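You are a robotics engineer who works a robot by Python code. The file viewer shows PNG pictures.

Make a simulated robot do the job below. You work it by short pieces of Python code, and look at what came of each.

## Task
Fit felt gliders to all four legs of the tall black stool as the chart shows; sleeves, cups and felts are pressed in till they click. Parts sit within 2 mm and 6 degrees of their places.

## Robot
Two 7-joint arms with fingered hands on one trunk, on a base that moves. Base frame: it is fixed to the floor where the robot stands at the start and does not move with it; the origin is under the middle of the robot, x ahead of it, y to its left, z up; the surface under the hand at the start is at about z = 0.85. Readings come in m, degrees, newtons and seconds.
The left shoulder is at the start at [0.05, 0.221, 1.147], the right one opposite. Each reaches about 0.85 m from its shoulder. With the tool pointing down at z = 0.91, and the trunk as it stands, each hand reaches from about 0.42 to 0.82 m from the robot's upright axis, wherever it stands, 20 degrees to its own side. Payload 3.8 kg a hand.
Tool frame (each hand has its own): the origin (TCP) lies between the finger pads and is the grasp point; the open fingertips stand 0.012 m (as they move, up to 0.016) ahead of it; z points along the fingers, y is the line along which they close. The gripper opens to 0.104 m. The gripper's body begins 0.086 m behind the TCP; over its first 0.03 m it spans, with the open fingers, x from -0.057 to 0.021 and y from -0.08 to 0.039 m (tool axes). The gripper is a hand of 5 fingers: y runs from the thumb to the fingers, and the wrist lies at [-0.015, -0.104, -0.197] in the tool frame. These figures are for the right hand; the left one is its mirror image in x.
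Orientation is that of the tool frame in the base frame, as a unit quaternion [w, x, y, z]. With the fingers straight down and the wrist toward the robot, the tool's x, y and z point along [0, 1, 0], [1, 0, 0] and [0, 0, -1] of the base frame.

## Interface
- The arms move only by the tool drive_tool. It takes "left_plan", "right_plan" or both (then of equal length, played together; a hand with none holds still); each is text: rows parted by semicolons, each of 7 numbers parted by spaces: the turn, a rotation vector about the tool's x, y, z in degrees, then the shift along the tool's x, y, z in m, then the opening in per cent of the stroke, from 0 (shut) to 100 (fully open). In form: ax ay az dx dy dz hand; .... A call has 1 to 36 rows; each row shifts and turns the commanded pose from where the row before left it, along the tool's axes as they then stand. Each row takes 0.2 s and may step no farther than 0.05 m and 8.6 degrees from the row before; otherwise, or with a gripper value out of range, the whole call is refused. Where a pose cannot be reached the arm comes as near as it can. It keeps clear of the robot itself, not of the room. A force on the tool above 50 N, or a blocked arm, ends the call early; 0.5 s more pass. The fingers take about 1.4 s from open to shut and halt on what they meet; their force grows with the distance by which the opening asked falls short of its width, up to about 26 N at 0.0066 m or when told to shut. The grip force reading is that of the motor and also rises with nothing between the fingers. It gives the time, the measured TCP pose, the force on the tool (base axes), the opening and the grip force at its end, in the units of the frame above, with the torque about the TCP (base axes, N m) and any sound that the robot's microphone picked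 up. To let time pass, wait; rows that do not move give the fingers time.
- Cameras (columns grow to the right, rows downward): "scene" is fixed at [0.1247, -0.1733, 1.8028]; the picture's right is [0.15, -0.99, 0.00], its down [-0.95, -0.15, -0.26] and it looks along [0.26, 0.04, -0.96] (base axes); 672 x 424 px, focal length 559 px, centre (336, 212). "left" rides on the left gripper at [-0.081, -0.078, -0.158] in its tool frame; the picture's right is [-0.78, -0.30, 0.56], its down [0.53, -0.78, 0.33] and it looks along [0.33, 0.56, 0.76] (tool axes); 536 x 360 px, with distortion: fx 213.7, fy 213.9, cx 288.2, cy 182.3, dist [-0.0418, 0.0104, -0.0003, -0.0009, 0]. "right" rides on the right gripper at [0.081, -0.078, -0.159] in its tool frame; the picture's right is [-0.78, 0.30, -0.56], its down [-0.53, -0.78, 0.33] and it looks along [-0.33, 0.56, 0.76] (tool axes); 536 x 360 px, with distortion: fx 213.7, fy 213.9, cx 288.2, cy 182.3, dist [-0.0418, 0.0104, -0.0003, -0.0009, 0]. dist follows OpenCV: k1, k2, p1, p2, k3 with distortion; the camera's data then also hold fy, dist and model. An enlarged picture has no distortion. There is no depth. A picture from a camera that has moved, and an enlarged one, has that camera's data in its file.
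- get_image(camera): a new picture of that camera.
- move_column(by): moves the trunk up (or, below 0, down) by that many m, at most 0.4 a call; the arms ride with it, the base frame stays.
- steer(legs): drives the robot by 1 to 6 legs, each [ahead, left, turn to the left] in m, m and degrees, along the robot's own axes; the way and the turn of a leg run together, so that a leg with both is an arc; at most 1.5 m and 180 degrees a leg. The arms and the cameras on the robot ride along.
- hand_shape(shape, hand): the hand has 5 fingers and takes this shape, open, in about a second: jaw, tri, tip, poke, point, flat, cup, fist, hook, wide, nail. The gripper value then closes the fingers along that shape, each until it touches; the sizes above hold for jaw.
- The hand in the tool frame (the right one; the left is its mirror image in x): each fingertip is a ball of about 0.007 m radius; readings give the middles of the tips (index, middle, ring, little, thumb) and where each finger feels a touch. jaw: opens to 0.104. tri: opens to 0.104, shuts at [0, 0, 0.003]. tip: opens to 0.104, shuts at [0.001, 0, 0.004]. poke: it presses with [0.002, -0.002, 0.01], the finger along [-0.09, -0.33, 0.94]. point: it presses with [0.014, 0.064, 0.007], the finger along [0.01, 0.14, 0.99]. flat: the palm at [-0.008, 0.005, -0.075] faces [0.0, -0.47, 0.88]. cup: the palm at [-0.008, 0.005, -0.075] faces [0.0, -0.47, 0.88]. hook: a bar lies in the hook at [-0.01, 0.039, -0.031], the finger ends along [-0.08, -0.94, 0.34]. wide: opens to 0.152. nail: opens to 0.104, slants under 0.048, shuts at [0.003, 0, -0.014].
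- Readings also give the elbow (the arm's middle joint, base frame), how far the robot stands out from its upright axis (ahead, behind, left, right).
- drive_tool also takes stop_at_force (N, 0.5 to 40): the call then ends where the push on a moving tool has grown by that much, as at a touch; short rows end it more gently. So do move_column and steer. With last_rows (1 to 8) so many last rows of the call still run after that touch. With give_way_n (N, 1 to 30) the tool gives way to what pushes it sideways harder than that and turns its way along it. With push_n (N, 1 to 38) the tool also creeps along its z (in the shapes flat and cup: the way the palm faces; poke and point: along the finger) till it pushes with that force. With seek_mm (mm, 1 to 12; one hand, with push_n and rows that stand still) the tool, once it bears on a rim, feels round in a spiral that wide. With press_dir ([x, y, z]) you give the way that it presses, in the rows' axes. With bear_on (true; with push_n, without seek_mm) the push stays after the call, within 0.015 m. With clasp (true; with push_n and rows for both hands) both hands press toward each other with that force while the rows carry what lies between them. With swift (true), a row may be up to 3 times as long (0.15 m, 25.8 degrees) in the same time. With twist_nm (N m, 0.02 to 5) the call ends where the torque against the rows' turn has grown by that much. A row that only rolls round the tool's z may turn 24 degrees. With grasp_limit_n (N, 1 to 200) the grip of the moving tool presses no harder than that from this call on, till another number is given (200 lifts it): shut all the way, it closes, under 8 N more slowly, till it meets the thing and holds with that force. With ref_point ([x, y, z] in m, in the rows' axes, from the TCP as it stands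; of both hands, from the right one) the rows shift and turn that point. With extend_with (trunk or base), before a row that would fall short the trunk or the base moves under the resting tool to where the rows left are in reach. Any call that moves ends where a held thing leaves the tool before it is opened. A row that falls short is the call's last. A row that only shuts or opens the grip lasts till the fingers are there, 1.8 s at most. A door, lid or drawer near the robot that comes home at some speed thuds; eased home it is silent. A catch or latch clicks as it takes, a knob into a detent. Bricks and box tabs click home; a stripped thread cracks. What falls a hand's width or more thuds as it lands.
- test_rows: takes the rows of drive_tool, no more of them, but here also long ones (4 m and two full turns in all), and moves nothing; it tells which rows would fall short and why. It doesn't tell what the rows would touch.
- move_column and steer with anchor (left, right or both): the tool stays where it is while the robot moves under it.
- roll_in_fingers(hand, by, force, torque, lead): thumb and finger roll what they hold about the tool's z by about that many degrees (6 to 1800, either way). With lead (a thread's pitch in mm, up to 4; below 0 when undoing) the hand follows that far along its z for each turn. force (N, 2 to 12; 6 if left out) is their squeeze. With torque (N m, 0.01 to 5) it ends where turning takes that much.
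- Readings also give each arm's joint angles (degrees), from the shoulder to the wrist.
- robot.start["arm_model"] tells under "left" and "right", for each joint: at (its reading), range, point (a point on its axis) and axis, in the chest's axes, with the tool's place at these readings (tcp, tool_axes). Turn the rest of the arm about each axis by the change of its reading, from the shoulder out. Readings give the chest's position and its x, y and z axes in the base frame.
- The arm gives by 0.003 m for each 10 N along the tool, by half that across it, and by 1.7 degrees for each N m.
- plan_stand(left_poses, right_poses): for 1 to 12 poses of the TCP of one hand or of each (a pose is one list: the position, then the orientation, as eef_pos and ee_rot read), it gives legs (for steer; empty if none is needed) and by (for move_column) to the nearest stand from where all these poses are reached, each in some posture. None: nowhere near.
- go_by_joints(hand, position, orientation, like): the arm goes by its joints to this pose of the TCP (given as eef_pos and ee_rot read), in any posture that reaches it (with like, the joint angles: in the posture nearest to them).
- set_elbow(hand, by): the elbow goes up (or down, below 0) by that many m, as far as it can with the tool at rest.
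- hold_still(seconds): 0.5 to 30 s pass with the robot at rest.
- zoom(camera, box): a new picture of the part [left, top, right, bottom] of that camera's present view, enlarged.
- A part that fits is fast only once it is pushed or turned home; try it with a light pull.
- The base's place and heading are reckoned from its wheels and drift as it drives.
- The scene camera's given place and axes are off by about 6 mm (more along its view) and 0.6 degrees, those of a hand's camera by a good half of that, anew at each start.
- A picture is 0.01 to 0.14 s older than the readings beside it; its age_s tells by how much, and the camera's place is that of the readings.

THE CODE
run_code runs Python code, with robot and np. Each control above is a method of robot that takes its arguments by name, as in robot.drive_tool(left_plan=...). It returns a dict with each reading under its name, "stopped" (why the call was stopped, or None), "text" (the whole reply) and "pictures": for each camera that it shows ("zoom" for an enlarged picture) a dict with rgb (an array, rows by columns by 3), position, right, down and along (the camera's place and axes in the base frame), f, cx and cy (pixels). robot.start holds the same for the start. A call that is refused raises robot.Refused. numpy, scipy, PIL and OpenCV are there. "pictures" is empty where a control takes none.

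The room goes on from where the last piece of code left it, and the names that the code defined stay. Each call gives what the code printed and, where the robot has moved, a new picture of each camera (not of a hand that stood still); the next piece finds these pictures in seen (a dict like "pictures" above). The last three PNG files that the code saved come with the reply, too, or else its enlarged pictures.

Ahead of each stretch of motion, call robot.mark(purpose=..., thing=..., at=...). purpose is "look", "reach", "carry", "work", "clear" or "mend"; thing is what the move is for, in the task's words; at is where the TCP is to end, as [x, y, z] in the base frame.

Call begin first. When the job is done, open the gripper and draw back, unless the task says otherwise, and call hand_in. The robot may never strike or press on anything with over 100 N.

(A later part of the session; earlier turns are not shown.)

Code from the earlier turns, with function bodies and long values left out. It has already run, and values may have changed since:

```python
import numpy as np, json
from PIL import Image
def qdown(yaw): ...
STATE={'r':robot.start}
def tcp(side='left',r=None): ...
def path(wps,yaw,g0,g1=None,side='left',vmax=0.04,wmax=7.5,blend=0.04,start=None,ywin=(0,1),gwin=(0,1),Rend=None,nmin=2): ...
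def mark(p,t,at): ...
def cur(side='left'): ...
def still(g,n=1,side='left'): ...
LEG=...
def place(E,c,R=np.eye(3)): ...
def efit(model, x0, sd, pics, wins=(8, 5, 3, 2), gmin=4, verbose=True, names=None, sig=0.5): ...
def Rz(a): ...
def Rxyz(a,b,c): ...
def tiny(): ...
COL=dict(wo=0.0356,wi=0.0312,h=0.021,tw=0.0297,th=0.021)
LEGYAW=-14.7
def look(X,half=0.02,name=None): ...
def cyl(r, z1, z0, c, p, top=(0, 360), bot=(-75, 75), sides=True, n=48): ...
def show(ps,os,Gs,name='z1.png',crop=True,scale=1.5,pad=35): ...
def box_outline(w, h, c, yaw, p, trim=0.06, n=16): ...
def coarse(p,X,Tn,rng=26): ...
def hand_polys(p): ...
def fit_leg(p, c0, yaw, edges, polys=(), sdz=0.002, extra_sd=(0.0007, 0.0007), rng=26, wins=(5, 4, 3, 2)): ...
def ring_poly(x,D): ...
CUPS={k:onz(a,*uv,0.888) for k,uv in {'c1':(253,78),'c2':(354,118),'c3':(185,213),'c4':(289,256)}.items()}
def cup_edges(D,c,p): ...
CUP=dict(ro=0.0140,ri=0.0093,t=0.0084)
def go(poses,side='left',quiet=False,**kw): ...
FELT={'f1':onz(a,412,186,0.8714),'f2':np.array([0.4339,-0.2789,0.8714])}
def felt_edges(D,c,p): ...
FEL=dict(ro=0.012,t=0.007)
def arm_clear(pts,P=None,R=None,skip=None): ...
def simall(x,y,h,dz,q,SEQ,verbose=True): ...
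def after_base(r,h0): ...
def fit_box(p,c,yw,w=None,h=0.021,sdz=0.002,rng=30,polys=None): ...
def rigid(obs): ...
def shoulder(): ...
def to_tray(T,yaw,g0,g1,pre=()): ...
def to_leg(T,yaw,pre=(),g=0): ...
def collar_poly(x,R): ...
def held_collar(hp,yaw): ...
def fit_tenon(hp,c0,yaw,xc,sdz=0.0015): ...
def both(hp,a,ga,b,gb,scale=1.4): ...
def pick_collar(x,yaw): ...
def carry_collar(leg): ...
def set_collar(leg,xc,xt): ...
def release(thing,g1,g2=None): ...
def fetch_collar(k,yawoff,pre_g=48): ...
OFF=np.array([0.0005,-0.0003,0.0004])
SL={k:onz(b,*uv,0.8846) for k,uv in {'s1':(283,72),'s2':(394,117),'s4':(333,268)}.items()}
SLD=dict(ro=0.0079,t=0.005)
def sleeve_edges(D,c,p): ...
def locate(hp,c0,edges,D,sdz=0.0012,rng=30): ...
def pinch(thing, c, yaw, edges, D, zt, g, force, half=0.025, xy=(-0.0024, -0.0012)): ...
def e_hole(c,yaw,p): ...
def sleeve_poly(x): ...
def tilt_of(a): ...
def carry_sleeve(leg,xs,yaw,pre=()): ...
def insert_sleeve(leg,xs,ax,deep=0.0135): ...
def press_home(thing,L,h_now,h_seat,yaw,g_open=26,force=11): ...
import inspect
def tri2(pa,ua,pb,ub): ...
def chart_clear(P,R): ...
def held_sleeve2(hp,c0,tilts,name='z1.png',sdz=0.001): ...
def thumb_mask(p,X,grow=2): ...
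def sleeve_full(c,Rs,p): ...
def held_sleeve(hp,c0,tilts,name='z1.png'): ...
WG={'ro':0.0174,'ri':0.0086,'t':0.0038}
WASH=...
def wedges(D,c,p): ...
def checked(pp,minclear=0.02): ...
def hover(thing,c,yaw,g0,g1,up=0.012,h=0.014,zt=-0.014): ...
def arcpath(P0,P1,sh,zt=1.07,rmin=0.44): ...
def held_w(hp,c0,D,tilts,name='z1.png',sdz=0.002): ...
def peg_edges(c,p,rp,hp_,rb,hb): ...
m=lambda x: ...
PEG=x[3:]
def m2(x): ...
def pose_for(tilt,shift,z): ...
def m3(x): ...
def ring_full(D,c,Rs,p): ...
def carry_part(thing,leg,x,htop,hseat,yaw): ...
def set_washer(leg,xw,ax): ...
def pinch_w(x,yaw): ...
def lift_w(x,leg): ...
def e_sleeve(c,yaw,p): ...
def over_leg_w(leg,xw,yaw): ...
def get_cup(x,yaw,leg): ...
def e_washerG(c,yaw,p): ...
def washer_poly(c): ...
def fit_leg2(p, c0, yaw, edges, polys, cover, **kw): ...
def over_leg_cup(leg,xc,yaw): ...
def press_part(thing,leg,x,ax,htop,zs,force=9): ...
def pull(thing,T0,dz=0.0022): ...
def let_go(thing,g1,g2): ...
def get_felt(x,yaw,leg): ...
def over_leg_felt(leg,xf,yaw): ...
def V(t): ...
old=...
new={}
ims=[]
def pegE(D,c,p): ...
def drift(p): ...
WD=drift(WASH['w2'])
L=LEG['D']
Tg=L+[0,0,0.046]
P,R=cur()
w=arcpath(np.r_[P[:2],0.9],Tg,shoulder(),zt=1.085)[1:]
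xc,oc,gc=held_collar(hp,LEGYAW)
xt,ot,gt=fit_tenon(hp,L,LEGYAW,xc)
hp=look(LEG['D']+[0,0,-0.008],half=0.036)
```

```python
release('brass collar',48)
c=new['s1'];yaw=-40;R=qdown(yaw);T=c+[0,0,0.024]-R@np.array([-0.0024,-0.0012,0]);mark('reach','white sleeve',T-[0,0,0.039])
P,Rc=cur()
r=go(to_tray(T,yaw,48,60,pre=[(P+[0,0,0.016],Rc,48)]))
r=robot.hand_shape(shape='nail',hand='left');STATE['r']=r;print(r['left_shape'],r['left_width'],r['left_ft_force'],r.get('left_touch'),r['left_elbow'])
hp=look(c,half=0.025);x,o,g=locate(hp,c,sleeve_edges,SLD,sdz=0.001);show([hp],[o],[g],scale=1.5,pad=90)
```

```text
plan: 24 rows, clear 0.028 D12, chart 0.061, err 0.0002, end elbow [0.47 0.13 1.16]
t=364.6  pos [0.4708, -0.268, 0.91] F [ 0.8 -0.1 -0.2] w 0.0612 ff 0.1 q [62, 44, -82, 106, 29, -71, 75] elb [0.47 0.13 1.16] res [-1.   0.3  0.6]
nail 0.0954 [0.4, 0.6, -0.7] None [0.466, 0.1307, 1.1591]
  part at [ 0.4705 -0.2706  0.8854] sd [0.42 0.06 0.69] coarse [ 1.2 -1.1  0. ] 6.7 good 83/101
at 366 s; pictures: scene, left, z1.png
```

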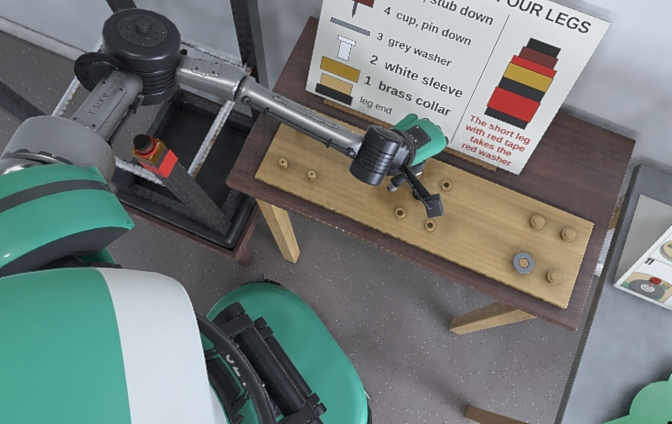

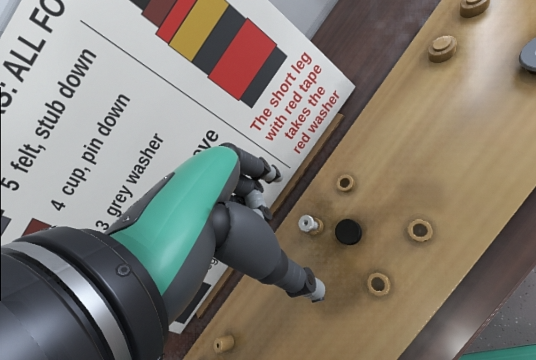

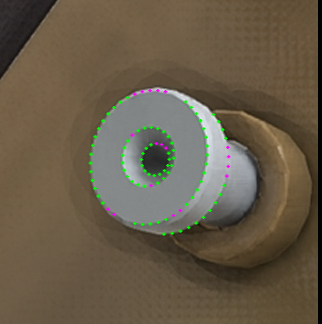

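```python
R=qdown(yaw);want=np.array([-0.0026,-0.0012,-0.0149]);Tg=x-R@want;mark('reach','white sleeve',Tg)
r=go([(Tg+[0,0,z],R,27) for z in (0.036,0.031,0.026,0.021,0.015,0.009,0.003,0)]);assert not r.get('left_touch')
hp=look(x,half=0.022);x,o,gd=locate(hp,x,sleeve_edges,SLD,sdz=0.0008,rng=14);P,R=cur();e=R.T@(x-P)-want;print('off',e*1e3,r['left_fingertips'])
x2,o2,g2=held_sleeve2(hp,x,[(0,0)],sdz=0.0008)
```

```text
t=367.9  pos [0.4729, -0.269, 0.872] F [-0.7 -0.3 -1.2] w 0.0271 ff 0.1 q [58, 42, -83, 101, 26, -67, 76] elb [0.46 0.12 1.14] res [-0.2  0.4  1.5]
  part at [ 0.4699 -0.2699  0.885 ] sd [0.39 0.06 0.52] coarse [-0.8  0.8  0. ] 5.8 good 80/98
off [ 0.1431 -0.6967  1.0635] [[-0.0028, 0.0208, -0.0135], [0.0084, -0.004, -0.0479], [0.0258, -0.0075, -0.0559], [0.0362, -0.0079, -0.0614], [-0.002, -0.0215, -0.0146]]
  sleeve good 0.73 top in tool [ -2.8  -2.2 -14.4] axis in tool [-0.013 -0.027  1.   ] foot in tool [-3.1 -2.8  8.6] tilt [0.4 1.6] sd [0.3 0.4]
at 368 s; pictures: scene, left, z1.png
```

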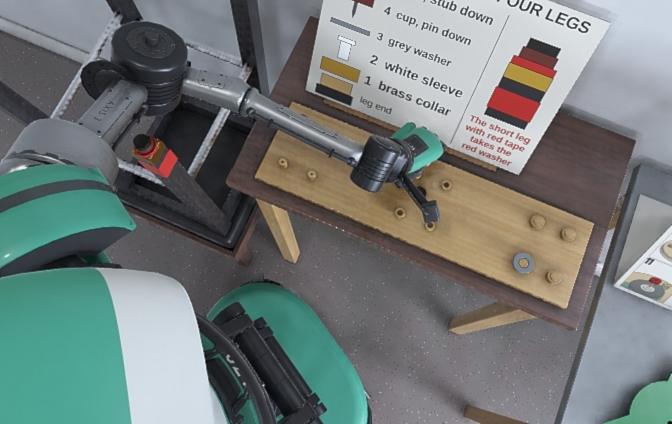

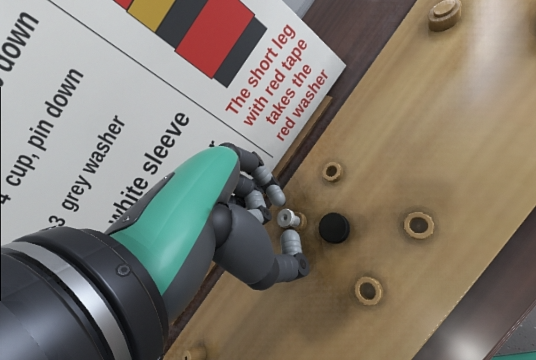

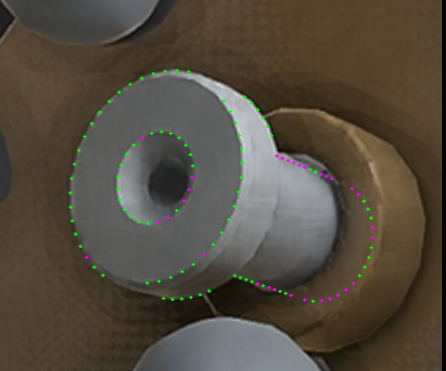

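```python
P,R=cur();Pn=P+R@np.array([0.0004,-0.0008,0.0009]);x=(x+x2[:3])/2
go([(Pn,R,27)],quiet=True);r=go(still(0),grasp_limit_n=2);t=r.get('left_touch');assert t and t[0] and t[4] and r['left_finger_force']>1
P,R=cur();mark('carry','white sleeve',LEG['D']+[0,0,0.0])
r=go([(P+[0,0,z],R,0) for z in (0.005,0.012,0.02,0.028)])
P1,R1=cur();c0=x+(P1-P);hp=look(c0-[0,0,0.008],half=0.028)
xs,o,g=held_sleeve2(hp,c0,[(0,0),(8,8),(-8,-8),(8,-8),(-8,8),(12,0),(-12,0),(0,12),(0,-12)]);print(r['left_fingertips'])
```

```text
t=369.9  pos [0.472, -0.2677, 0.8712] F [ 0.08 -0.01 -0.18] w 0.0119 ff 2.0 q [58, 42, -83, 101, 25, -67, 76] elb [0.46 0.13 1.14] res [-0.4  0.4  0.8]
   {'left_touch': [[-2.7, 5.6, -13.0], None, None, None, [-2.4, -9.4, -16.1]]}
t=371.2  pos [0.4708, -0.2686, 0.8994] F [ 1.1  0.7 -0.2] w 0.0116 ff 1.8 q [61, 43, -82, 104, 28, -70, 75] elb [0.47 0.13 1.15] res [-1.5 -0.6  0.8]
   {'left_touch': [[-2.9, 5.9, -14.3], None, None, None, [-1.4, -9.5, -14.6]]}
  sleeve good 0.71 top in tool [ -3.2  -2.5 -15.6] axis in tool [-0.007 -0.     1.   ] foot in tool [-3.4 -2.5  7.4] tilt [-0.2  0.2] sd [0.3 0.3]
  sleeve good 0.51 top in tool [ -3.1  -2.3 -15.2] axis in tool [-0.004  0.008  1.   ] foot in tool [-3.2 -2.1  7.8] tilt [-0.4 -0.3] sd [0.4 0.5]
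  sleeve good 0.41 top in tool [ -2.4  -2.  -14.5] axis in tool [-0.112  0.126  0.986] foot in tool [-4.9  0.9  8.2] tilt [-9.6 -1.5] sd [0.5 0.7]
[[-0.0034, 0.011, -0.0134], [0.008, -0.0029, -0.0514], [0.0244, -0.0057, -0.0596], [0.0357, -0.0078, -0.0637], [-0.0014, -0.0146, -0.0147]]
at 371 s; pictures: scene, left, z1.png
```

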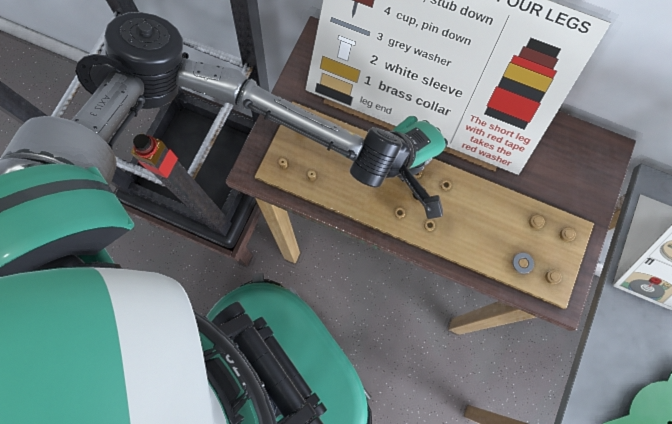

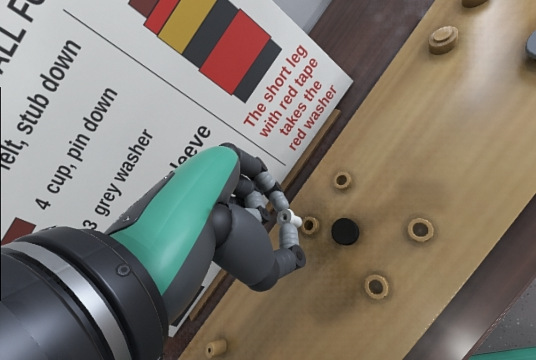

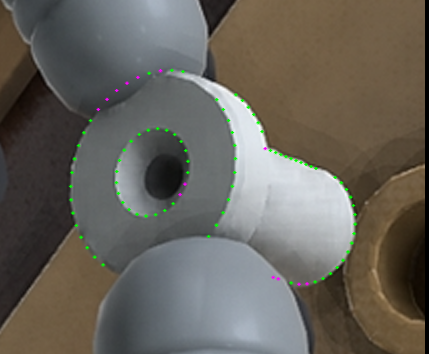

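```python
LEGYAW=-15.1
hp,xs,ax=carry_sleeve('D',xs,10)
a_=Rxyz(xs[3],xs[4],0)@[0,0,-1];foot=xs[:3]+a_*0.023;print((ax-foot)*1e3)
```

```text
plan: 24 rows, clear 0.027 D12, chart 0.061, err 0.0003, end elbow [0.38 0.37 1.29]
t=376.4  pos [0.81, 0.3994, 1.0274] F [ 0.   0.6 -0.1] w 0.0116 ff 1.8 q [68, 103, -85, 61, 92, -41, 18] elb [0.38 0.38 1.29] res [-0.3  1.3 -2.5]
   {'left_touch': [[-2.8, 6.1, -14.2], None, None, None, [-2.0, -7.8, -14.4]]}
  sleeve good 0.72 top in tool [ -3.3  -2.3 -15.5] axis in tool [-0.004 -0.019  1.   ] foot in tool [-3.4 -2.7  7.5] tilt [-0.1  1.1] sd [0.4 0.4]
  sleeve good 0.72 top in tool [ -3.4  -2.3 -15.6] axis in tool [-0.003 -0.019  1.   ] foot in tool [-3.5 -2.7  7.4] tilt [-0.   1.1] sd [0.4 0.4]
  sleeve good 0.72 top in tool [ -3.4  -2.3 -15.6] axis in tool [-0.004 -0.018  1.   ] foot in tool [-3.5 -2.7  7.4] tilt [-0.1  1. ] sd [0.4 0.4]
  fit: n=121 good=116 rms=0.25
  leg axis [0.8091 0.3932 0.9989] yaw -15.3 outline off [-0.2  0. ] sd [0.22 0.22 0.61] coarse [ 0.7 -1.   0. ] 6.4
[  1.145   -2.0602 -21.5892]
at 376 s; pictures: scene, left, z1.png
```

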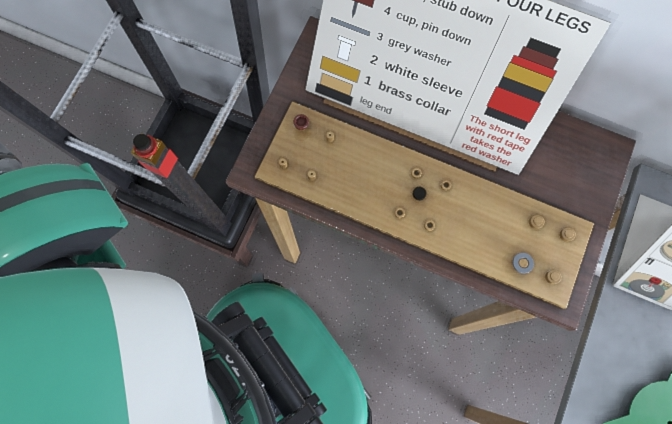

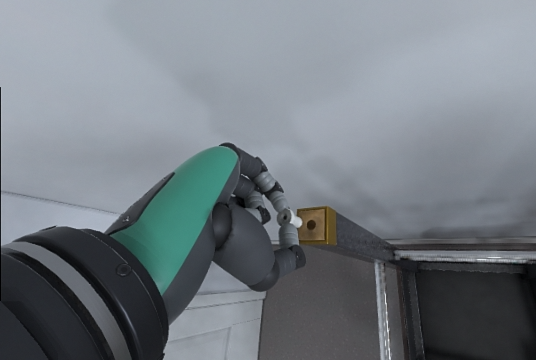

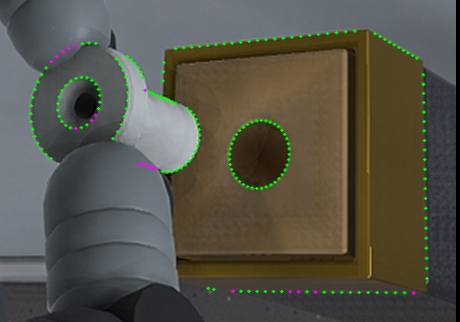

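```python
P,R=cur();bias=R@np.array([0.0006,0.00055,0.001]);T0=P+(ax-(foot+bias));LEG['D']=ax.copy();top_t=R.T@(xs[:3]-P)
mark('work','white sleeve',T0-[0,0,0.012])
r=go([(T0+[0,0,z],R,0) for z in (0.015,0.008,0.004)])
P,R=cur();hp=look(LEG['D']+[0,0,0.008],half=0.034)
xs,o,g=held_sleeve2(hp,P+R@top_t,[(0,0),(0,3),(0,-3),(3,0),(-3,0)],sdz=0.0006,name=None)
ax,xl,ol,gl=fit_leg(hp,ax,LEGYAW,e_hole,sleeve_poly(xs),sdz=0.001);both(hp,o,g,ol,gl,scale=1.8)
a_=Rxyz(xs[3],xs[4],0)@[0,0,-1];foot=xs[:3]+a_*0.023;print((ax-foot-bias)*1e3)
```

```text
t=377.3  pos [0.8105, 0.3955, 1.0108] F [ 0.9  0.2 -0.2] w 0.0116 ff 2.5 q [68, 102, -87, 61, 93, -39, 19] elb [0.38 0.37 1.29] res [-0.2 -0.8 -0.6]
   {'left_touch': [[-3.1, 6.4, -14.0], None, None, None, [-1.8, -7.7, -14.4]]}
  sleeve good 0.72 top in tool [ -3.4  -2.3 -15.6] axis in tool [-0.004 -0.021  1.   ] foot in tool [-3.5 -2.8  7.4] tilt [-0.   1.2] sd [0.3 0.4]
  sleeve good 0.71 top in tool [ -3.4  -2.3 -15.6] axis in tool [-0.005 -0.021  1.   ] foot in tool [-3.5 -2.8  7.4] tilt [-0.1  1.2] sd [0.3 0.4]
  sleeve good 0.71 top in tool [ -3.4  -2.3 -15.6] axis in tool [-0.005 -0.02   1.   ] foot in tool [-3.5 -2.8  7.4] tilt [-0.1  1.1] sd [0.3 0.4]
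  fit: n=84 good=80 rms=0.27
  leg axis [0.8091 0.3932 0.9991] yaw -15.4 outline off [-0.2  0.1] sd [0.16 0.18 0.45] coarse [-0.1  0.3  0. ] 6.7
[ 0.1643  0.4362 -3.6758]
at 377 s; pictures: scene, left, z1.png
```

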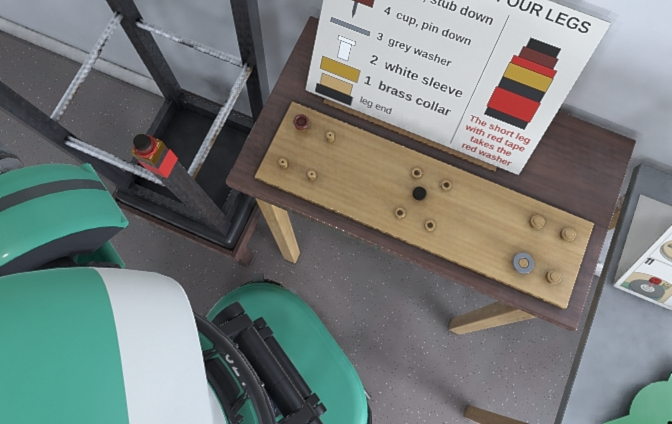

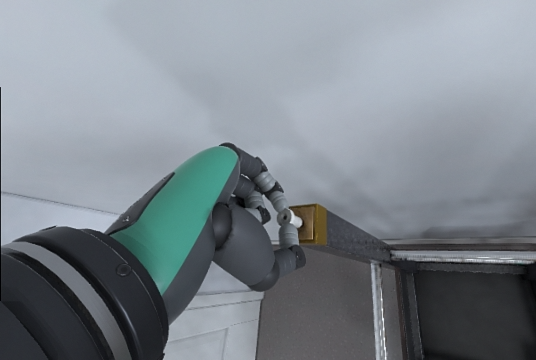

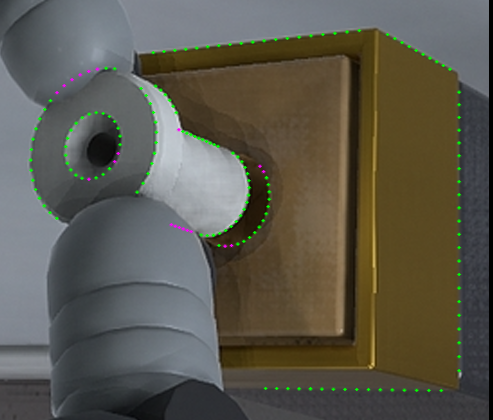

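```python
P,R=cur();T0=P+(ax-foot-bias)*[0.8,0.8,1];LEG['D']=ax.copy()
r=go([(T0+[0,0,z],R,0) for z in (0.002,0.0008,-0.0002,-0.0012,-0.0022,-0.0032)],stop_at_force=1.4)
P,R=cur();hp=look(LEG['D']+[0,0,0.006],half=0.024);Image.fromarray(hp['rgb']).resize((804,540),Image.LANCZOS).save('z1.png')
xs,o,g=held_sleeve2(hp,P+R@top_t,[(0,0)],sdz=0.0008,name=None);print('depth',(T0[2]-P[2])*1e3)
```

```text
t=378.8  pos [0.8109, 0.397, 1.0036] F [0.4 0.6 0.2] w 0.0116 ff 1.9 q [67, 102, -88, 60, 94, -38, 19] elb [0.39 0.37 1.29] res [ 0.1  0.7 -0.7]
   {'left_touch': [[-3.2, 5.7, -14.1], None, None, None, [-1.9, -7.5, -15.1]]}
  sleeve good 0.59 top in tool [ -3.3  -2.2 -15.4] axis in tool [-0.003 -0.01   1.   ] foot in tool [-3.4 -2.5  7.6] tilt [0.2 0.6] sd [0.3 0.3]
depth 3.410331712874859
at 379 s; pictures: scene, left, z1.png
```

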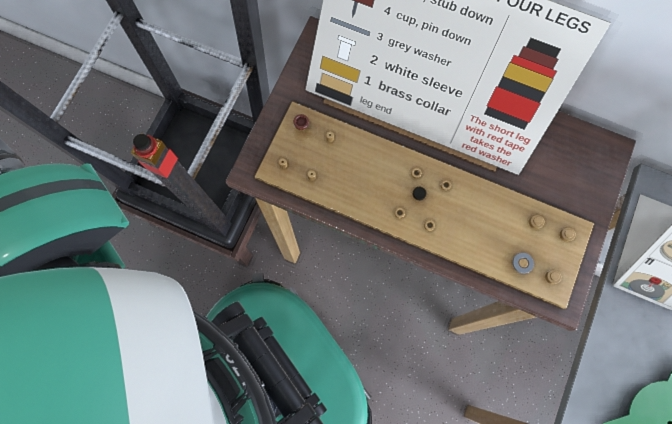

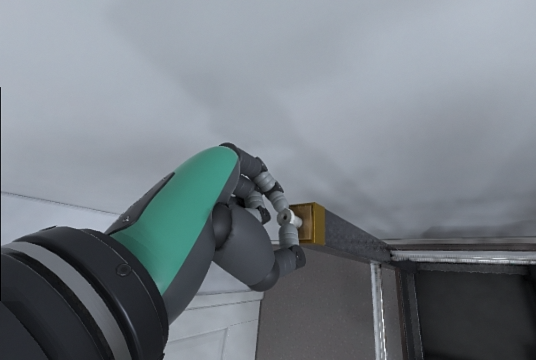

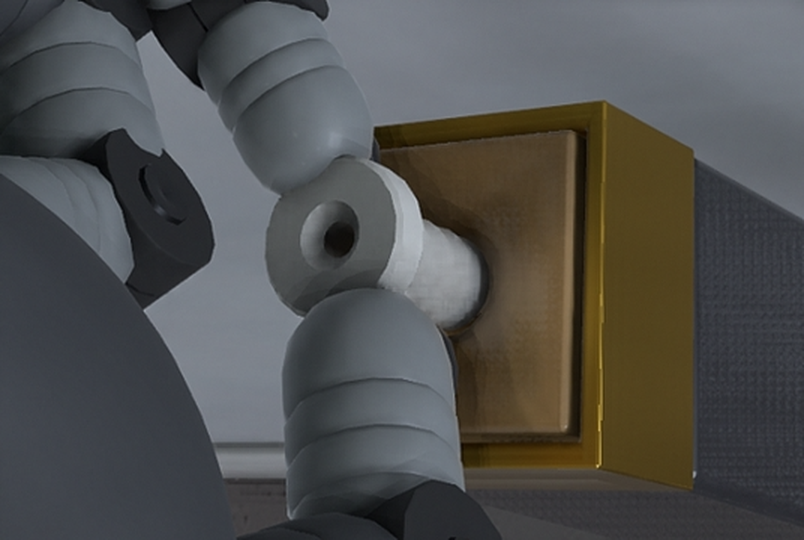

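```python
r=go([(T0+[0,0,z],R,0) for z in (-0.006,-0.009,-0.012)],stop_at_force=1.6);print('depth',(T0[2]-tcp()[0][2])*1e3)
assert T0[2]-tcp()[0][2]>0.009
r=press_home('white sleeve',LEG['D'],0.010,0.0048,10);tiny()
```

```text
t=379.8  pos [0.8104, 0.3966, 0.9954] F [-0.3 -0.6  0.5] w 0.0116 ff 1.9 q [67, 101, -89, 60, 94, -36, 19] elb [0.39 0.37 1.28] res [-0.4  0.3 -0.1]
   {'left_touch': [[-3.1, 6.6, -14.0], None, None, None, [-2.0, -8.4, -14.7]]}
depth 12.099632243561253
t=384.9  pos [0.8089, 0.3969, 0.9968] F [1.5 0.1 8.8] w 0.0001 ff 15.3 q [67, 101, -89, 60, 96, -36, 18] elb [0.39 0.37 1.29] res [-0.6  0.6  5.2]
   {'heard': 'snap'}
  above seat -1.1 mm [-0.0052, 0.0025, -0.0145] [-0.0024, -0.0069, -0.0153]
at 385 s; pictures: scene, left
```

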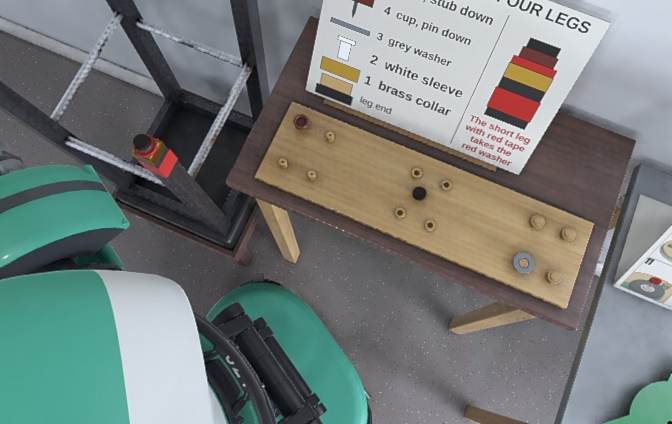

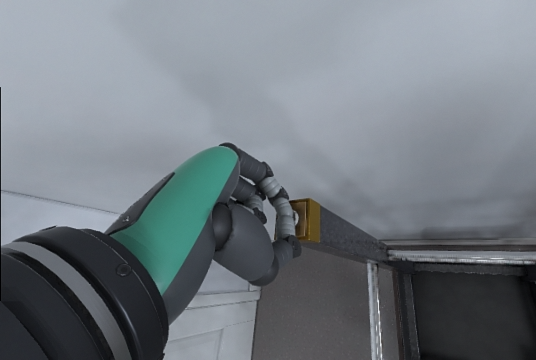

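```python
c=WD+[0.0006,-0.0005,0];yaw=-70
r=hover('grey washer',c,yaw,0,46,up=0.012)
hp=look(c,half=0.032);x,o,g=locate(hp,c,wedges,WG);show([hp],[o],[g],scale=1.5,pad=60)
```

```text
plan: 30 rows, clear 0.041 B12, chart 0.076, err 0.0003, end elbow [ 0.38 -0.04  1.14]
t=391.4  pos [0.3359, -0.4666, 0.8934] F [ 0.2 -0.1  0.1] w 0.0473 ff 0.0 q [66, 5, -85, 66, 39, -54, 48] elb [ 0.38 -0.05  1.15] res [-0.  -2.1  4. ]
  part at [ 0.3335 -0.4644  0.8763] sd [0.22 0.11 0.39] coarse [ 0.8 -0.3  0. ] 6.3 good 78/80
at 391 s; pictures: scene, left, z1.png
```

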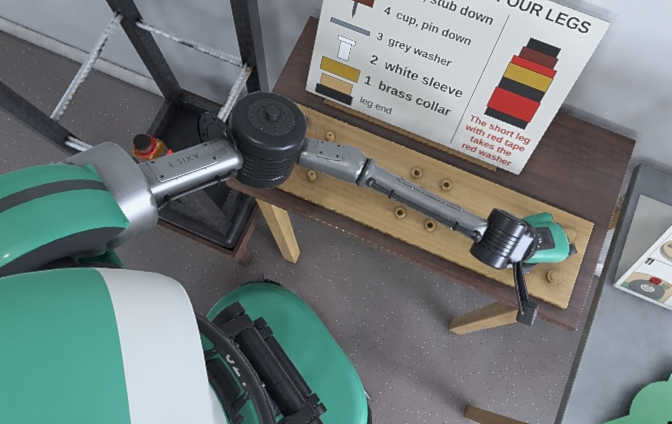

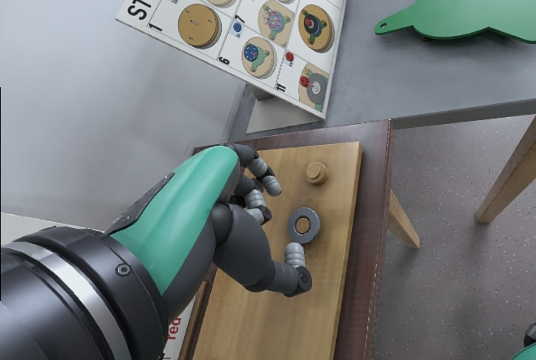

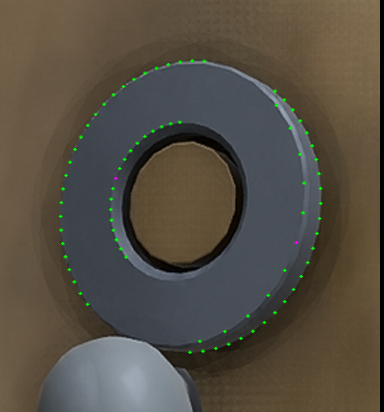

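```python
x=pinch_w(x,yaw);xw=lift_w(x,'D')
```

```text
part at [ 0.3322 -0.4641  0.8756] sd [0.23 0.14 0.36] coarse [-1.7  0.5  0. ] 3.6 good 68/70
  off [-1.3 -0.1 -0.2]
t=394.1  pos [0.3359, -0.4648, 0.8607] F [-0.24 -0.27  0.28] w 0.031 ff 1.7 q [63, 3, -86, 62, 36, -51, 48] elb [ 0.37 -0.05  1.13] res [ 1.  -0.   0.1]
   {'left_touch': [[-0.9, 17.3, -14.4], None, None, None, [-3.8, -17.1, -14.6]]}
t=395.2  pos [0.3345, -0.4646, 0.882] F [-0.2  0.9 -0.1] w 0.0294 ff 1.5 q [65, 4, -84, 65, 37, -54, 48] elb [ 0.38 -0.04  1.14] res [-0.7  0.2  1.3]
   {'left_touch': [[-1.5, 15.3, -13.3], None, None, None, [-3.1, -18.1, -15.6]]}
  ring good 0.80 top in tool [ -1.6  -2.3 -14.9] axis in tool [ 0.018 -0.008  1.   ] tilt [ 0.7 -0.8] sd [0.6 0.6]
  ring good 0.78 top in tool [ -1.5  -2.2 -14.8] axis in tool [ 0.017 -0.007  1.   ] tilt [ 0.7 -0.8] sd [0.6 0.6]
at 395 s; pictures: scene, left, z1.png
```

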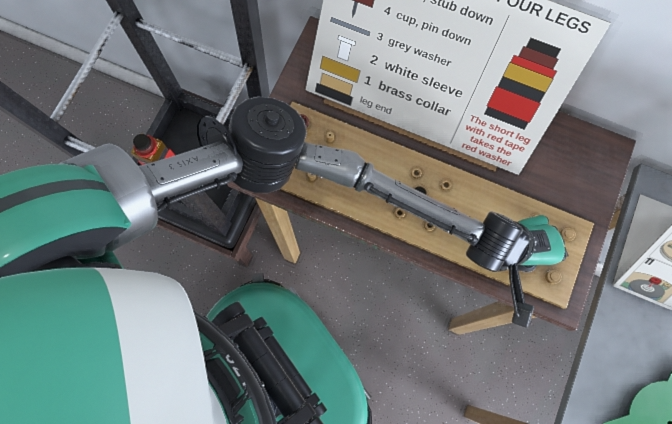

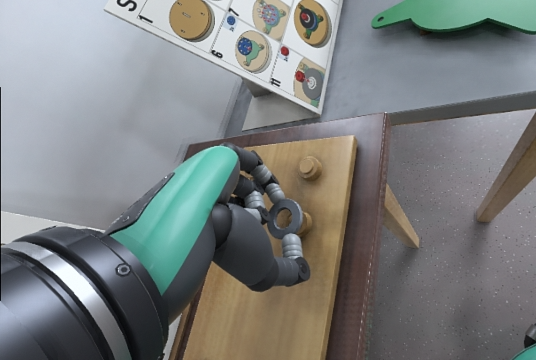

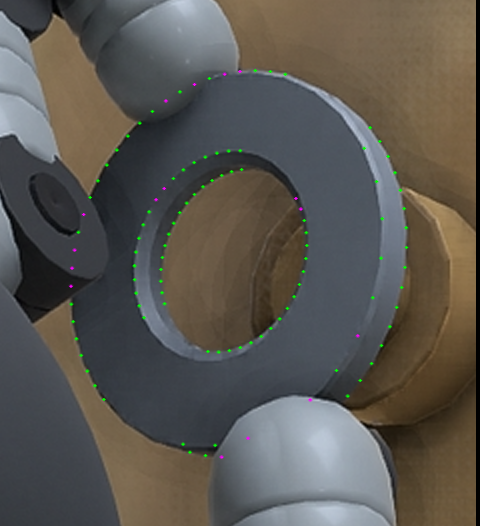

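```python
xw,ax=over_leg_w('D',xw,5)
```

```text
plan: 30 rows, clear 0.025 D12, chart 0.075, err 0.0003, end elbow [0.39 0.37 1.29]
t=401.7  pos [0.8145, 0.393, 1.0182] F [-0.5 -0.4 -0.6] w 0.0294 ff 1.8 q [69, 102, -86, 58, 100, -40, 7] elb [0.39 0.37 1.28] res [ 3.3 -2.  -2. ]
   {'left_touch': [[-1.2, 14.6, -13.8], None, None, None, [-2.6, -17.4, -14.2]]}
  ring good 0.82 top in tool [ -1.5  -2.2 -14.9] axis in tool [ 0.003 -0.006  1.   ] tilt [0.1 0.4] sd [0.7 0.7]
  ring good 0.81 top in tool [ -1.5  -2.1 -14.9] axis in tool [ 0.004 -0.008  1.   ] tilt [0.1 0.5] sd [0.6 0.7]
  fit: n=93 good=87 rms=0.21
  leg axis [0.8085 0.3942 0.9989] yaw -15.1 outline off [-0.6 -0.5] sd [0.25 0.27 0.75] coarse [-0.9  0.6  0. ] 4.9
  shift [ -3.638    2.5772 -34.5086]
at 402 s; pictures: scene, left, z1.png
```

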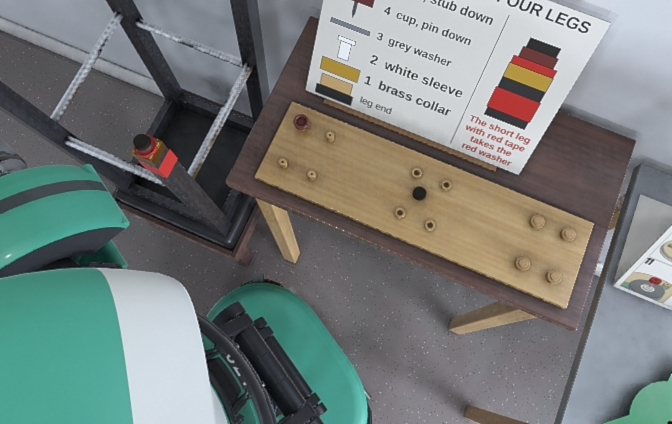

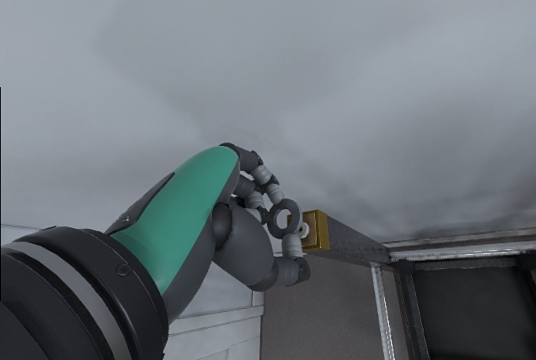

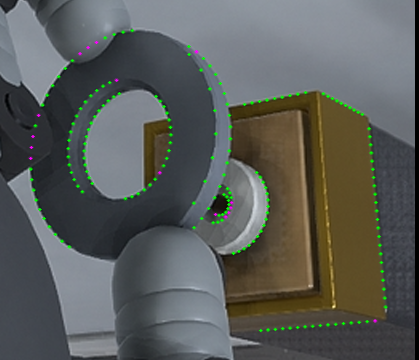

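```python
P,R=cur();T0=P+(ax+[0,0,WG['t']]-xw[:3]);top_t=R.T@(xw[:3]-P);mark('carry','grey washer',T0)
r=go([(T0+[0.001,-0.001,0.023],R,0),(T0+[0,0,0.014],R,0),(T0+[0,0,0.009],R,0)])
P,R=cur();hp=look(LEG['D']+[0,0,0.004],half=0.036)
xw,o,g=held_w(hp,P+R@top_t,WG,[(0,0),(-4,0),(4,0)],sdz=0.0006,name=None)
E0=box_outline(COL['wo'],0.021,ax,LEGYAW,hp,n=24);X,Tn=place(E0,ax,Rz(LEGYAW))
xb,ob,gb=fit_box(hp,ax,LEGYAW,sdz=0.001,rng=16,polys=hand_polys(hp)+[ring_poly(xw,WG)])
E=cyl(0.0079,-0.0004,0,ax,hp,top=(110,250),bot=None,sides=False)+cyl(0.0033,0,0,ax,hp,bot=None,sides=False,n=24)
c1=np.r_[xb[:2],xb[2]+0.0039];c1=c1+coarse(hp,*place(E,c1),10)[0]
xfl,C,G=efit(lambda y:[place(E,y)],c1,[.001,.001,.0001],[hp],wins=(4,3,2),gmin=2);print('box-washer',(xb[:3]-xw[:3])*1e3,'flange-washer',(xfl-xw[:3])*1e3)
show([hp],[(np.r_[o[0],ob[0],place(E,xfl)[0]],)],[np.r_[g,gb,G[0]]],scale=1.8,pad=30)
```

```text
t=402.7  pos [0.8101, 0.3943, 0.9961] F [0.1 0.2 0.9] w 0.0294 ff 2.0 q [68, 101, -90, 58, 103, -36, 7] elb [0.39 0.37 1.28] res [-0.4 -1.6 -0.7]
   {'left_touch': [[-1.1, 15.8, -14.1], None, None, None, [-3.5, -16.3, -15.1]]}
  ring good 0.80 top in tool [ -1.5  -2.2 -14.9] axis in tool [ 0.007 -0.008  1.   ] tilt [0.3 0.6] sd [0.6 0.6]
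  ring good 0.77 top in tool [ -1.5  -2.2 -14.9] axis in tool [ 0.007 -0.01   1.   ] tilt [0.3 0.7] sd [0.6 0.6]
  fit: n=49 good=49 rms=0.19
  box [  0.8084   0.3931   0.9988 -15.3968] sd [0.0002 0.0002 0.0005 0.4231] coarse [-0.2 -0.9  0. ] 7.1
  fit: n=42 good=33 rms=0.32
box-washer [  0.0523  -0.4013 -12.5347] flange-washer [ 0.7871  0.388  -8.6376]
at 403 s; pictures: scene, left, z1.png
```

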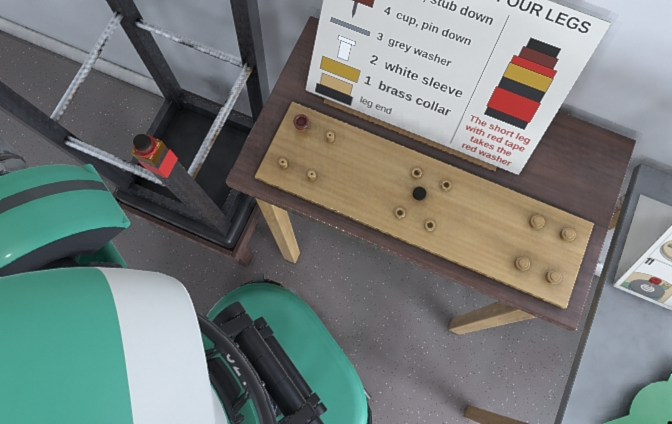

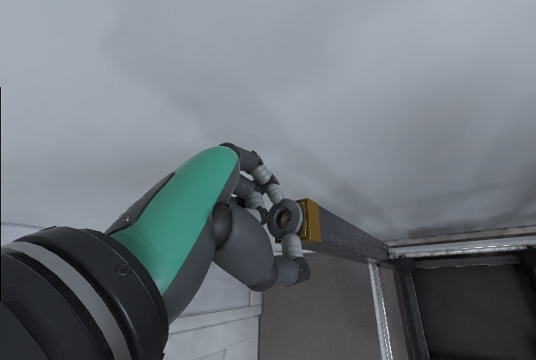

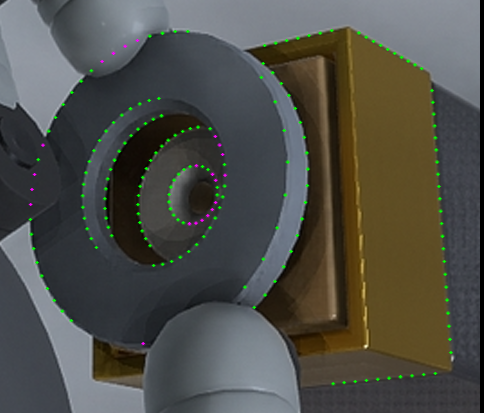

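```python
P,R=cur();ax=np.r_[xw[:2]+[0.0005,0.0002],xb[2]];LEG['D']=np.r_[xfl[:2],xb[2]];T0=P+(ax+[0,0,WG['t']]-xw[:3])
r=go([(T0+[0,0,z],R,0) for z in (0.0065,0.0045,0.0028,0.0012)],stop_at_force=1.6);print('gap',(tcp()[0][2]-T0[2])*1e3)
hp=look(LEG['D']+[0,0,0.004],half=0.03);Image.fromarray(hp['rgb']).resize((804,540),Image.LANCZOS).save('z1.png')
```

```text
t=404.0 STOP stopped in row 4 (left hand): the force on the tool changed  pos [0.8113, 0.396, 0.9927] F [-0.6  0.3  1.6] w 0.0297 ff 1.8 q [68, 101, -90, 57, 104, -36, 6] elb [0.39 0.37 1.28] res [0.4 0.6 3.8]
   {'left_touch': [[-2.0, 15.3, -11.4], None, None, None, [-3.3, -17.1, -14.6]]}
gap 4.985788809822145
at 404 s; pictures: scene, left, z1.png
```

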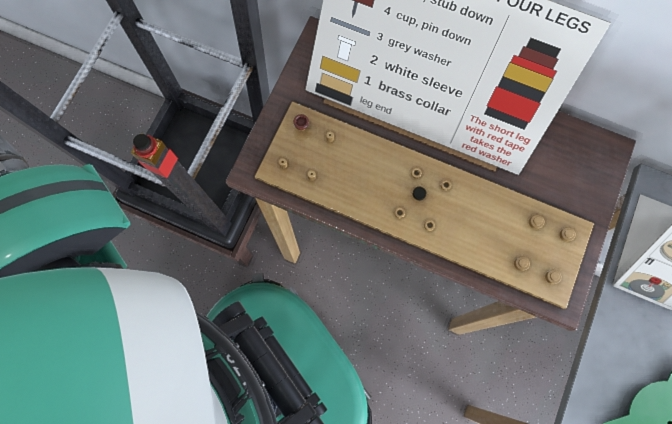

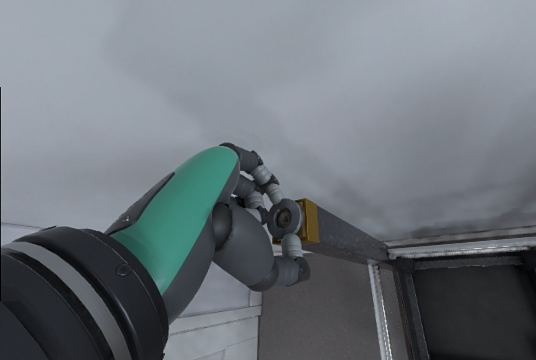

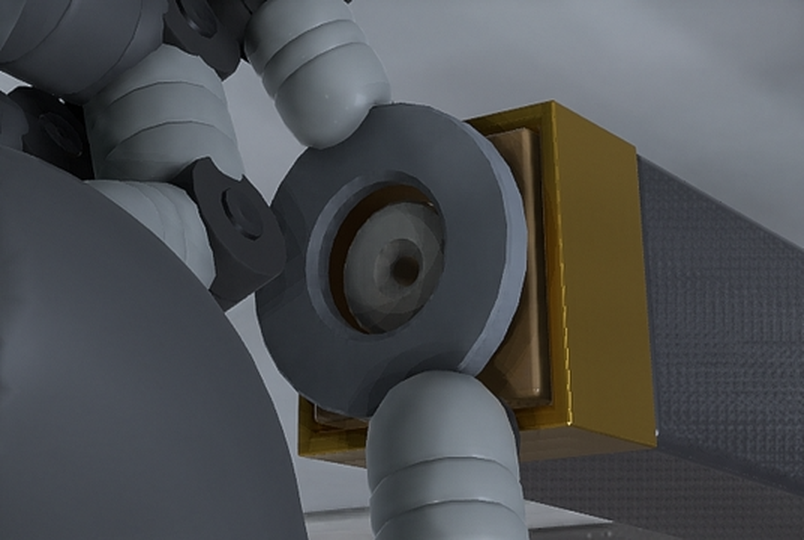

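```python
P,R=cur();mark('clear','grey washer',P+[0,0,0.03]);d=-0.0005*R[:,1]
r=go([(P+d,R,0),(P+d+[0,0,0.0003],R,38),(P+d+[0,0,0.001],R,44)],quiet=True)
hp=look(LEG['D']+[0,0,0.004],half=0.03);x,o,g=held_w(hp,LEG['D']+[0,0,0.0038],WG,[(0,0)],sdz=0.002);print((x[:3]-LEG['D'])*1e3,r.get('left_touch'))
```

```text
ring good 0.72 top in tool [ -2.   -2.4 -10.4] axis in tool [0.008 0.008 1.   ] tilt [ 0.4 -0.4] sd [0.5 0.5]
[-0.5835 -0.4331  5.2332] None
at 406 s; pictures: scene, left, z1.png
```

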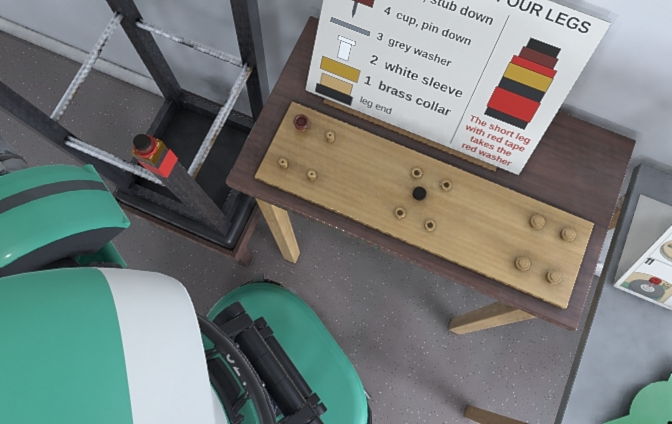

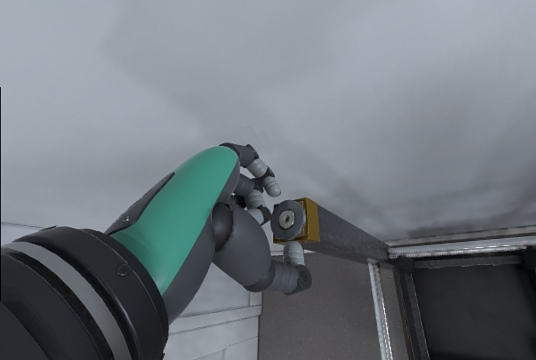

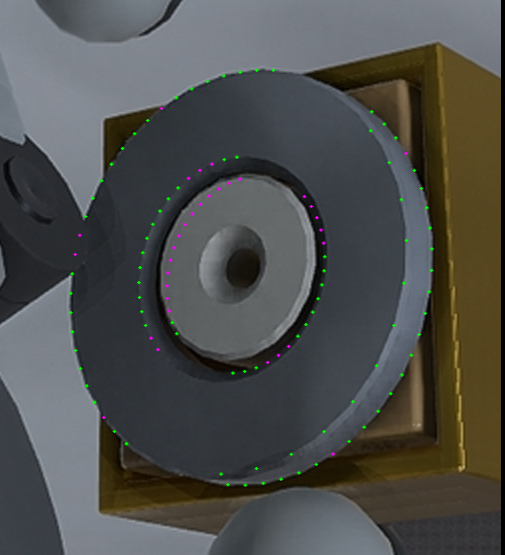

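```python
c=(new['c1']+drift(old['c1']))/2;yaw=-25
r=hover('cup',c,yaw,44,40,up=0.014)
hp=look(c-[0,0,0.004],half=0.03);x,o,g=locate(hp,c,cup_edges,CUP);show([hp],[o],[g],scale=1.5,pad=80)
```

```text
plan: 19 rows, clear 0.044 D12, chart 0.050, err 0.0003, end elbow [0.44 0.31 1.23]
t=410.6  pos [0.5318, -0.0491, 0.9018] F [0.3 0.3 0. ] w 0.0427 ff 0.0 q [52, 82, -82, 128, 25, -61, 88] elb [0.44 0.31 1.23] res [1.7 2.  0.7]
  part at [ 0.5294 -0.054   0.8873] sd [0.28 0.1  0.49] coarse [ 1.4 -1.3  0. ] 4.3 good 65/71
at 411 s; pictures: scene, left, z1.png
```

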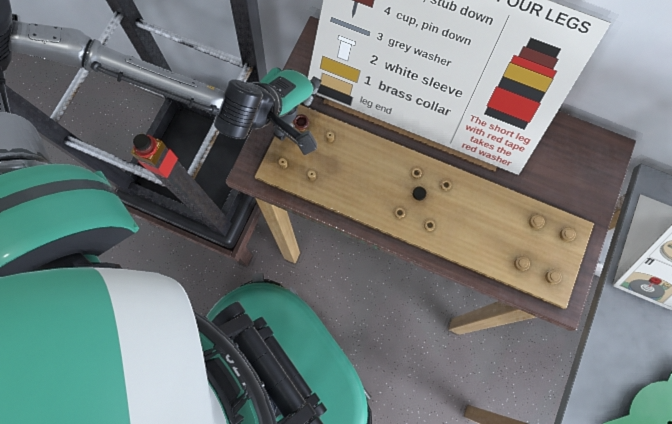

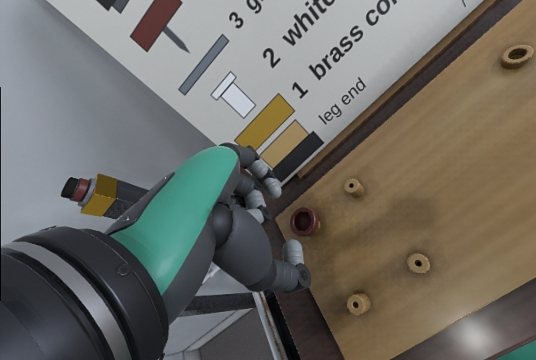

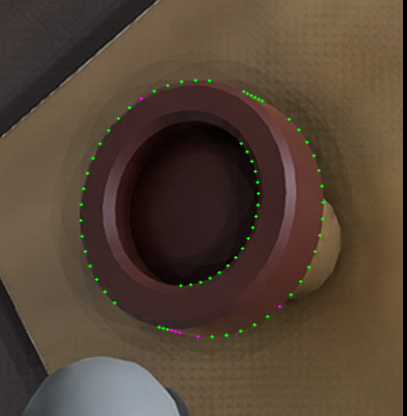

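```python
xc=get_cup(x,yaw,'D')
P,R=cur();tt=R.T@(xc[:3]-P);assert np.hypot(xc[3],xc[4])<4 and abs(tt[2]+0.015)<0.002 and 0.019<STATE['r']['left_width']<0.025
xc,ax=over_leg_cup('D',xc,5)
```

```text
part at [ 0.5291 -0.0539  0.8872] sd [0.29 0.11 0.43] coarse [-0.4  0.1  0. ] 4.1 good 52/60
  off before shutting [ 0.6 -0.3 -0.3]
t=413.3  pos [0.5305, -0.0541, 0.8717] F [0.37 0.   0.28] w 0.0222 ff 7.1 q [49, 79, -84, 124, 21, -59, 90] elb [0.44 0.3  1.22] res [-0.7 -1.1 -0.2]
   {'left_touch': [[-1.2, 12.5, -10.5], None, None, None, [-1.9, -13.9, -12.0]]}
t=415.0  pos [0.5303, -0.0528, 0.8977] F [-0.3 -0.2 -0.3] w 0.0215 ff 6.6 q [51, 82, -82, 127, 24, -61, 88] elb [0.44 0.31 1.23] res [-0.7  0.5 -0.2]
   {'left_touch': [[-1.1, 12.8, -11.0], None, None, None, [-2.2, -12.8, -12.0]]}
  fit: n=41 good=36 rms=0.33
  part top in tool [ -2.3  -1.8 -14.9] tilt [ 0.1 -0.5] sd [0.52 0.16 0.73] [1.2 0.9]
  plan: 19 rows, clear 0.028 D12, chart 0.052, err 0.0003, end elbow [0.38 0.37 1.29]
t=419.3  pos [0.8126, 0.3965, 1.0328] F [ 0.5 -1.  -0.7] w 0.0214 ff 7.2 q [67, 104, -83, 60, 99, -41, 8] elb [0.38 0.37 1.29] res [1.9 0.1 1. ]
   {'left_touch': [[-0.6, 12.9, -10.4], None, None, None, [-2.3, -14.0, -11.9]]}
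  fit: n=41 good=39 rms=0.37
  part top in tool [ -2.5  -1.8 -14.8] tilt [1.4 0. ] sd [0.32 0.29 0.55] [1.2 1.7]
  fit: n=106 good=85 rms=0.29
  leg axis [0.8088 0.3936 0.9999] yaw -15.1 outline off [-0.4 -0. ] sd [0.25 0.28 0.85] coarse [-0.3  0.1  0. ] 4.5
  shift [ -1.3685  -0.0454 -47.433 ]
at 419 s; pictures: scene, left, z1.png
```

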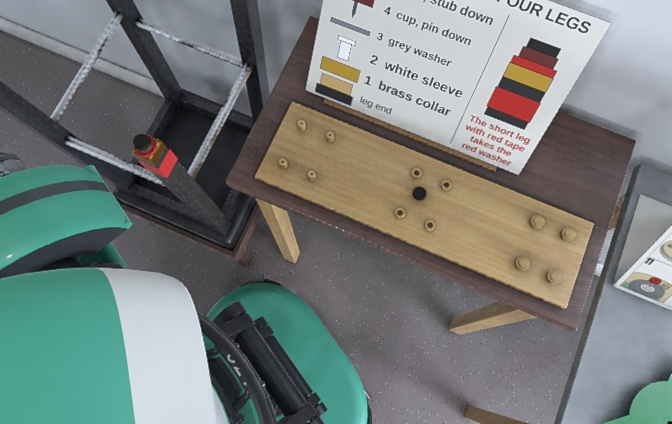

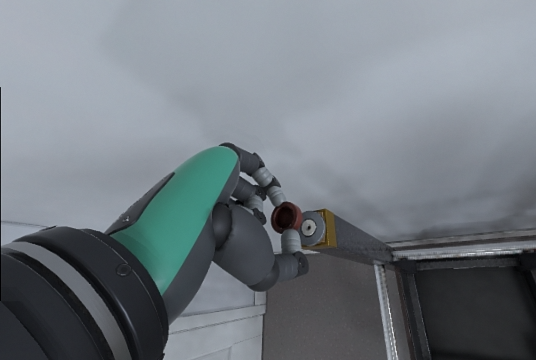

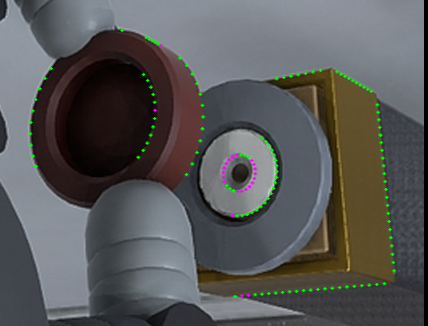

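```python
a_=Rxyz(xc[3],xc[4],0)@[0,0,-1];xc2=xc.copy();xc2[:2]+=a_[:2]*0.011;ax=ax+[0,0.0003,0]
r,T0=press_part('cup','D',xc2,ax,0.0135,(0.026,0.019,0.014,0.009,0.005,0.002,-0.001,-0.0045))
if r.get('heard')=='snap': r=pull('cup',T0,0.003)
hp=look(LEG['D']+[0,0,0.008],half=0.03);Image.fromarray(hp['rgb']).save('z1.png')
```

```text
t=421.7  pos [0.811, 0.396, 0.9971] F [-1.1  0.5  7.4] w 0.0223 ff 6.7 q [66, 102, -88, 58, 104, -35, 6] elb [0.39 0.37 1.28] res [ 0.6 -0.3  3. ]
   {'left_touch': [[-2.6, 12.7, -9.4], None, None, None, [-0.7, -13.7, -10.4]], 'heard': 'snap'}
  above seat -1.5 mm
t=422.5  pos [0.8115, 0.3967, 0.9985] F [-0.54 -0.37 -4.76] w 0.0215 ff 6.7 q [66, 102, -88, 58, 103, -36, 6] elb [0.39 0.37 1.28] res [ 1.1  0.4 -3.1]
   {'left_touch': [[-0.3, 12.9, -9.0], None, None, None, [-0.7, -13.3, -10.0]]}
at 423 s; pictures: scene, left, z1.png
```

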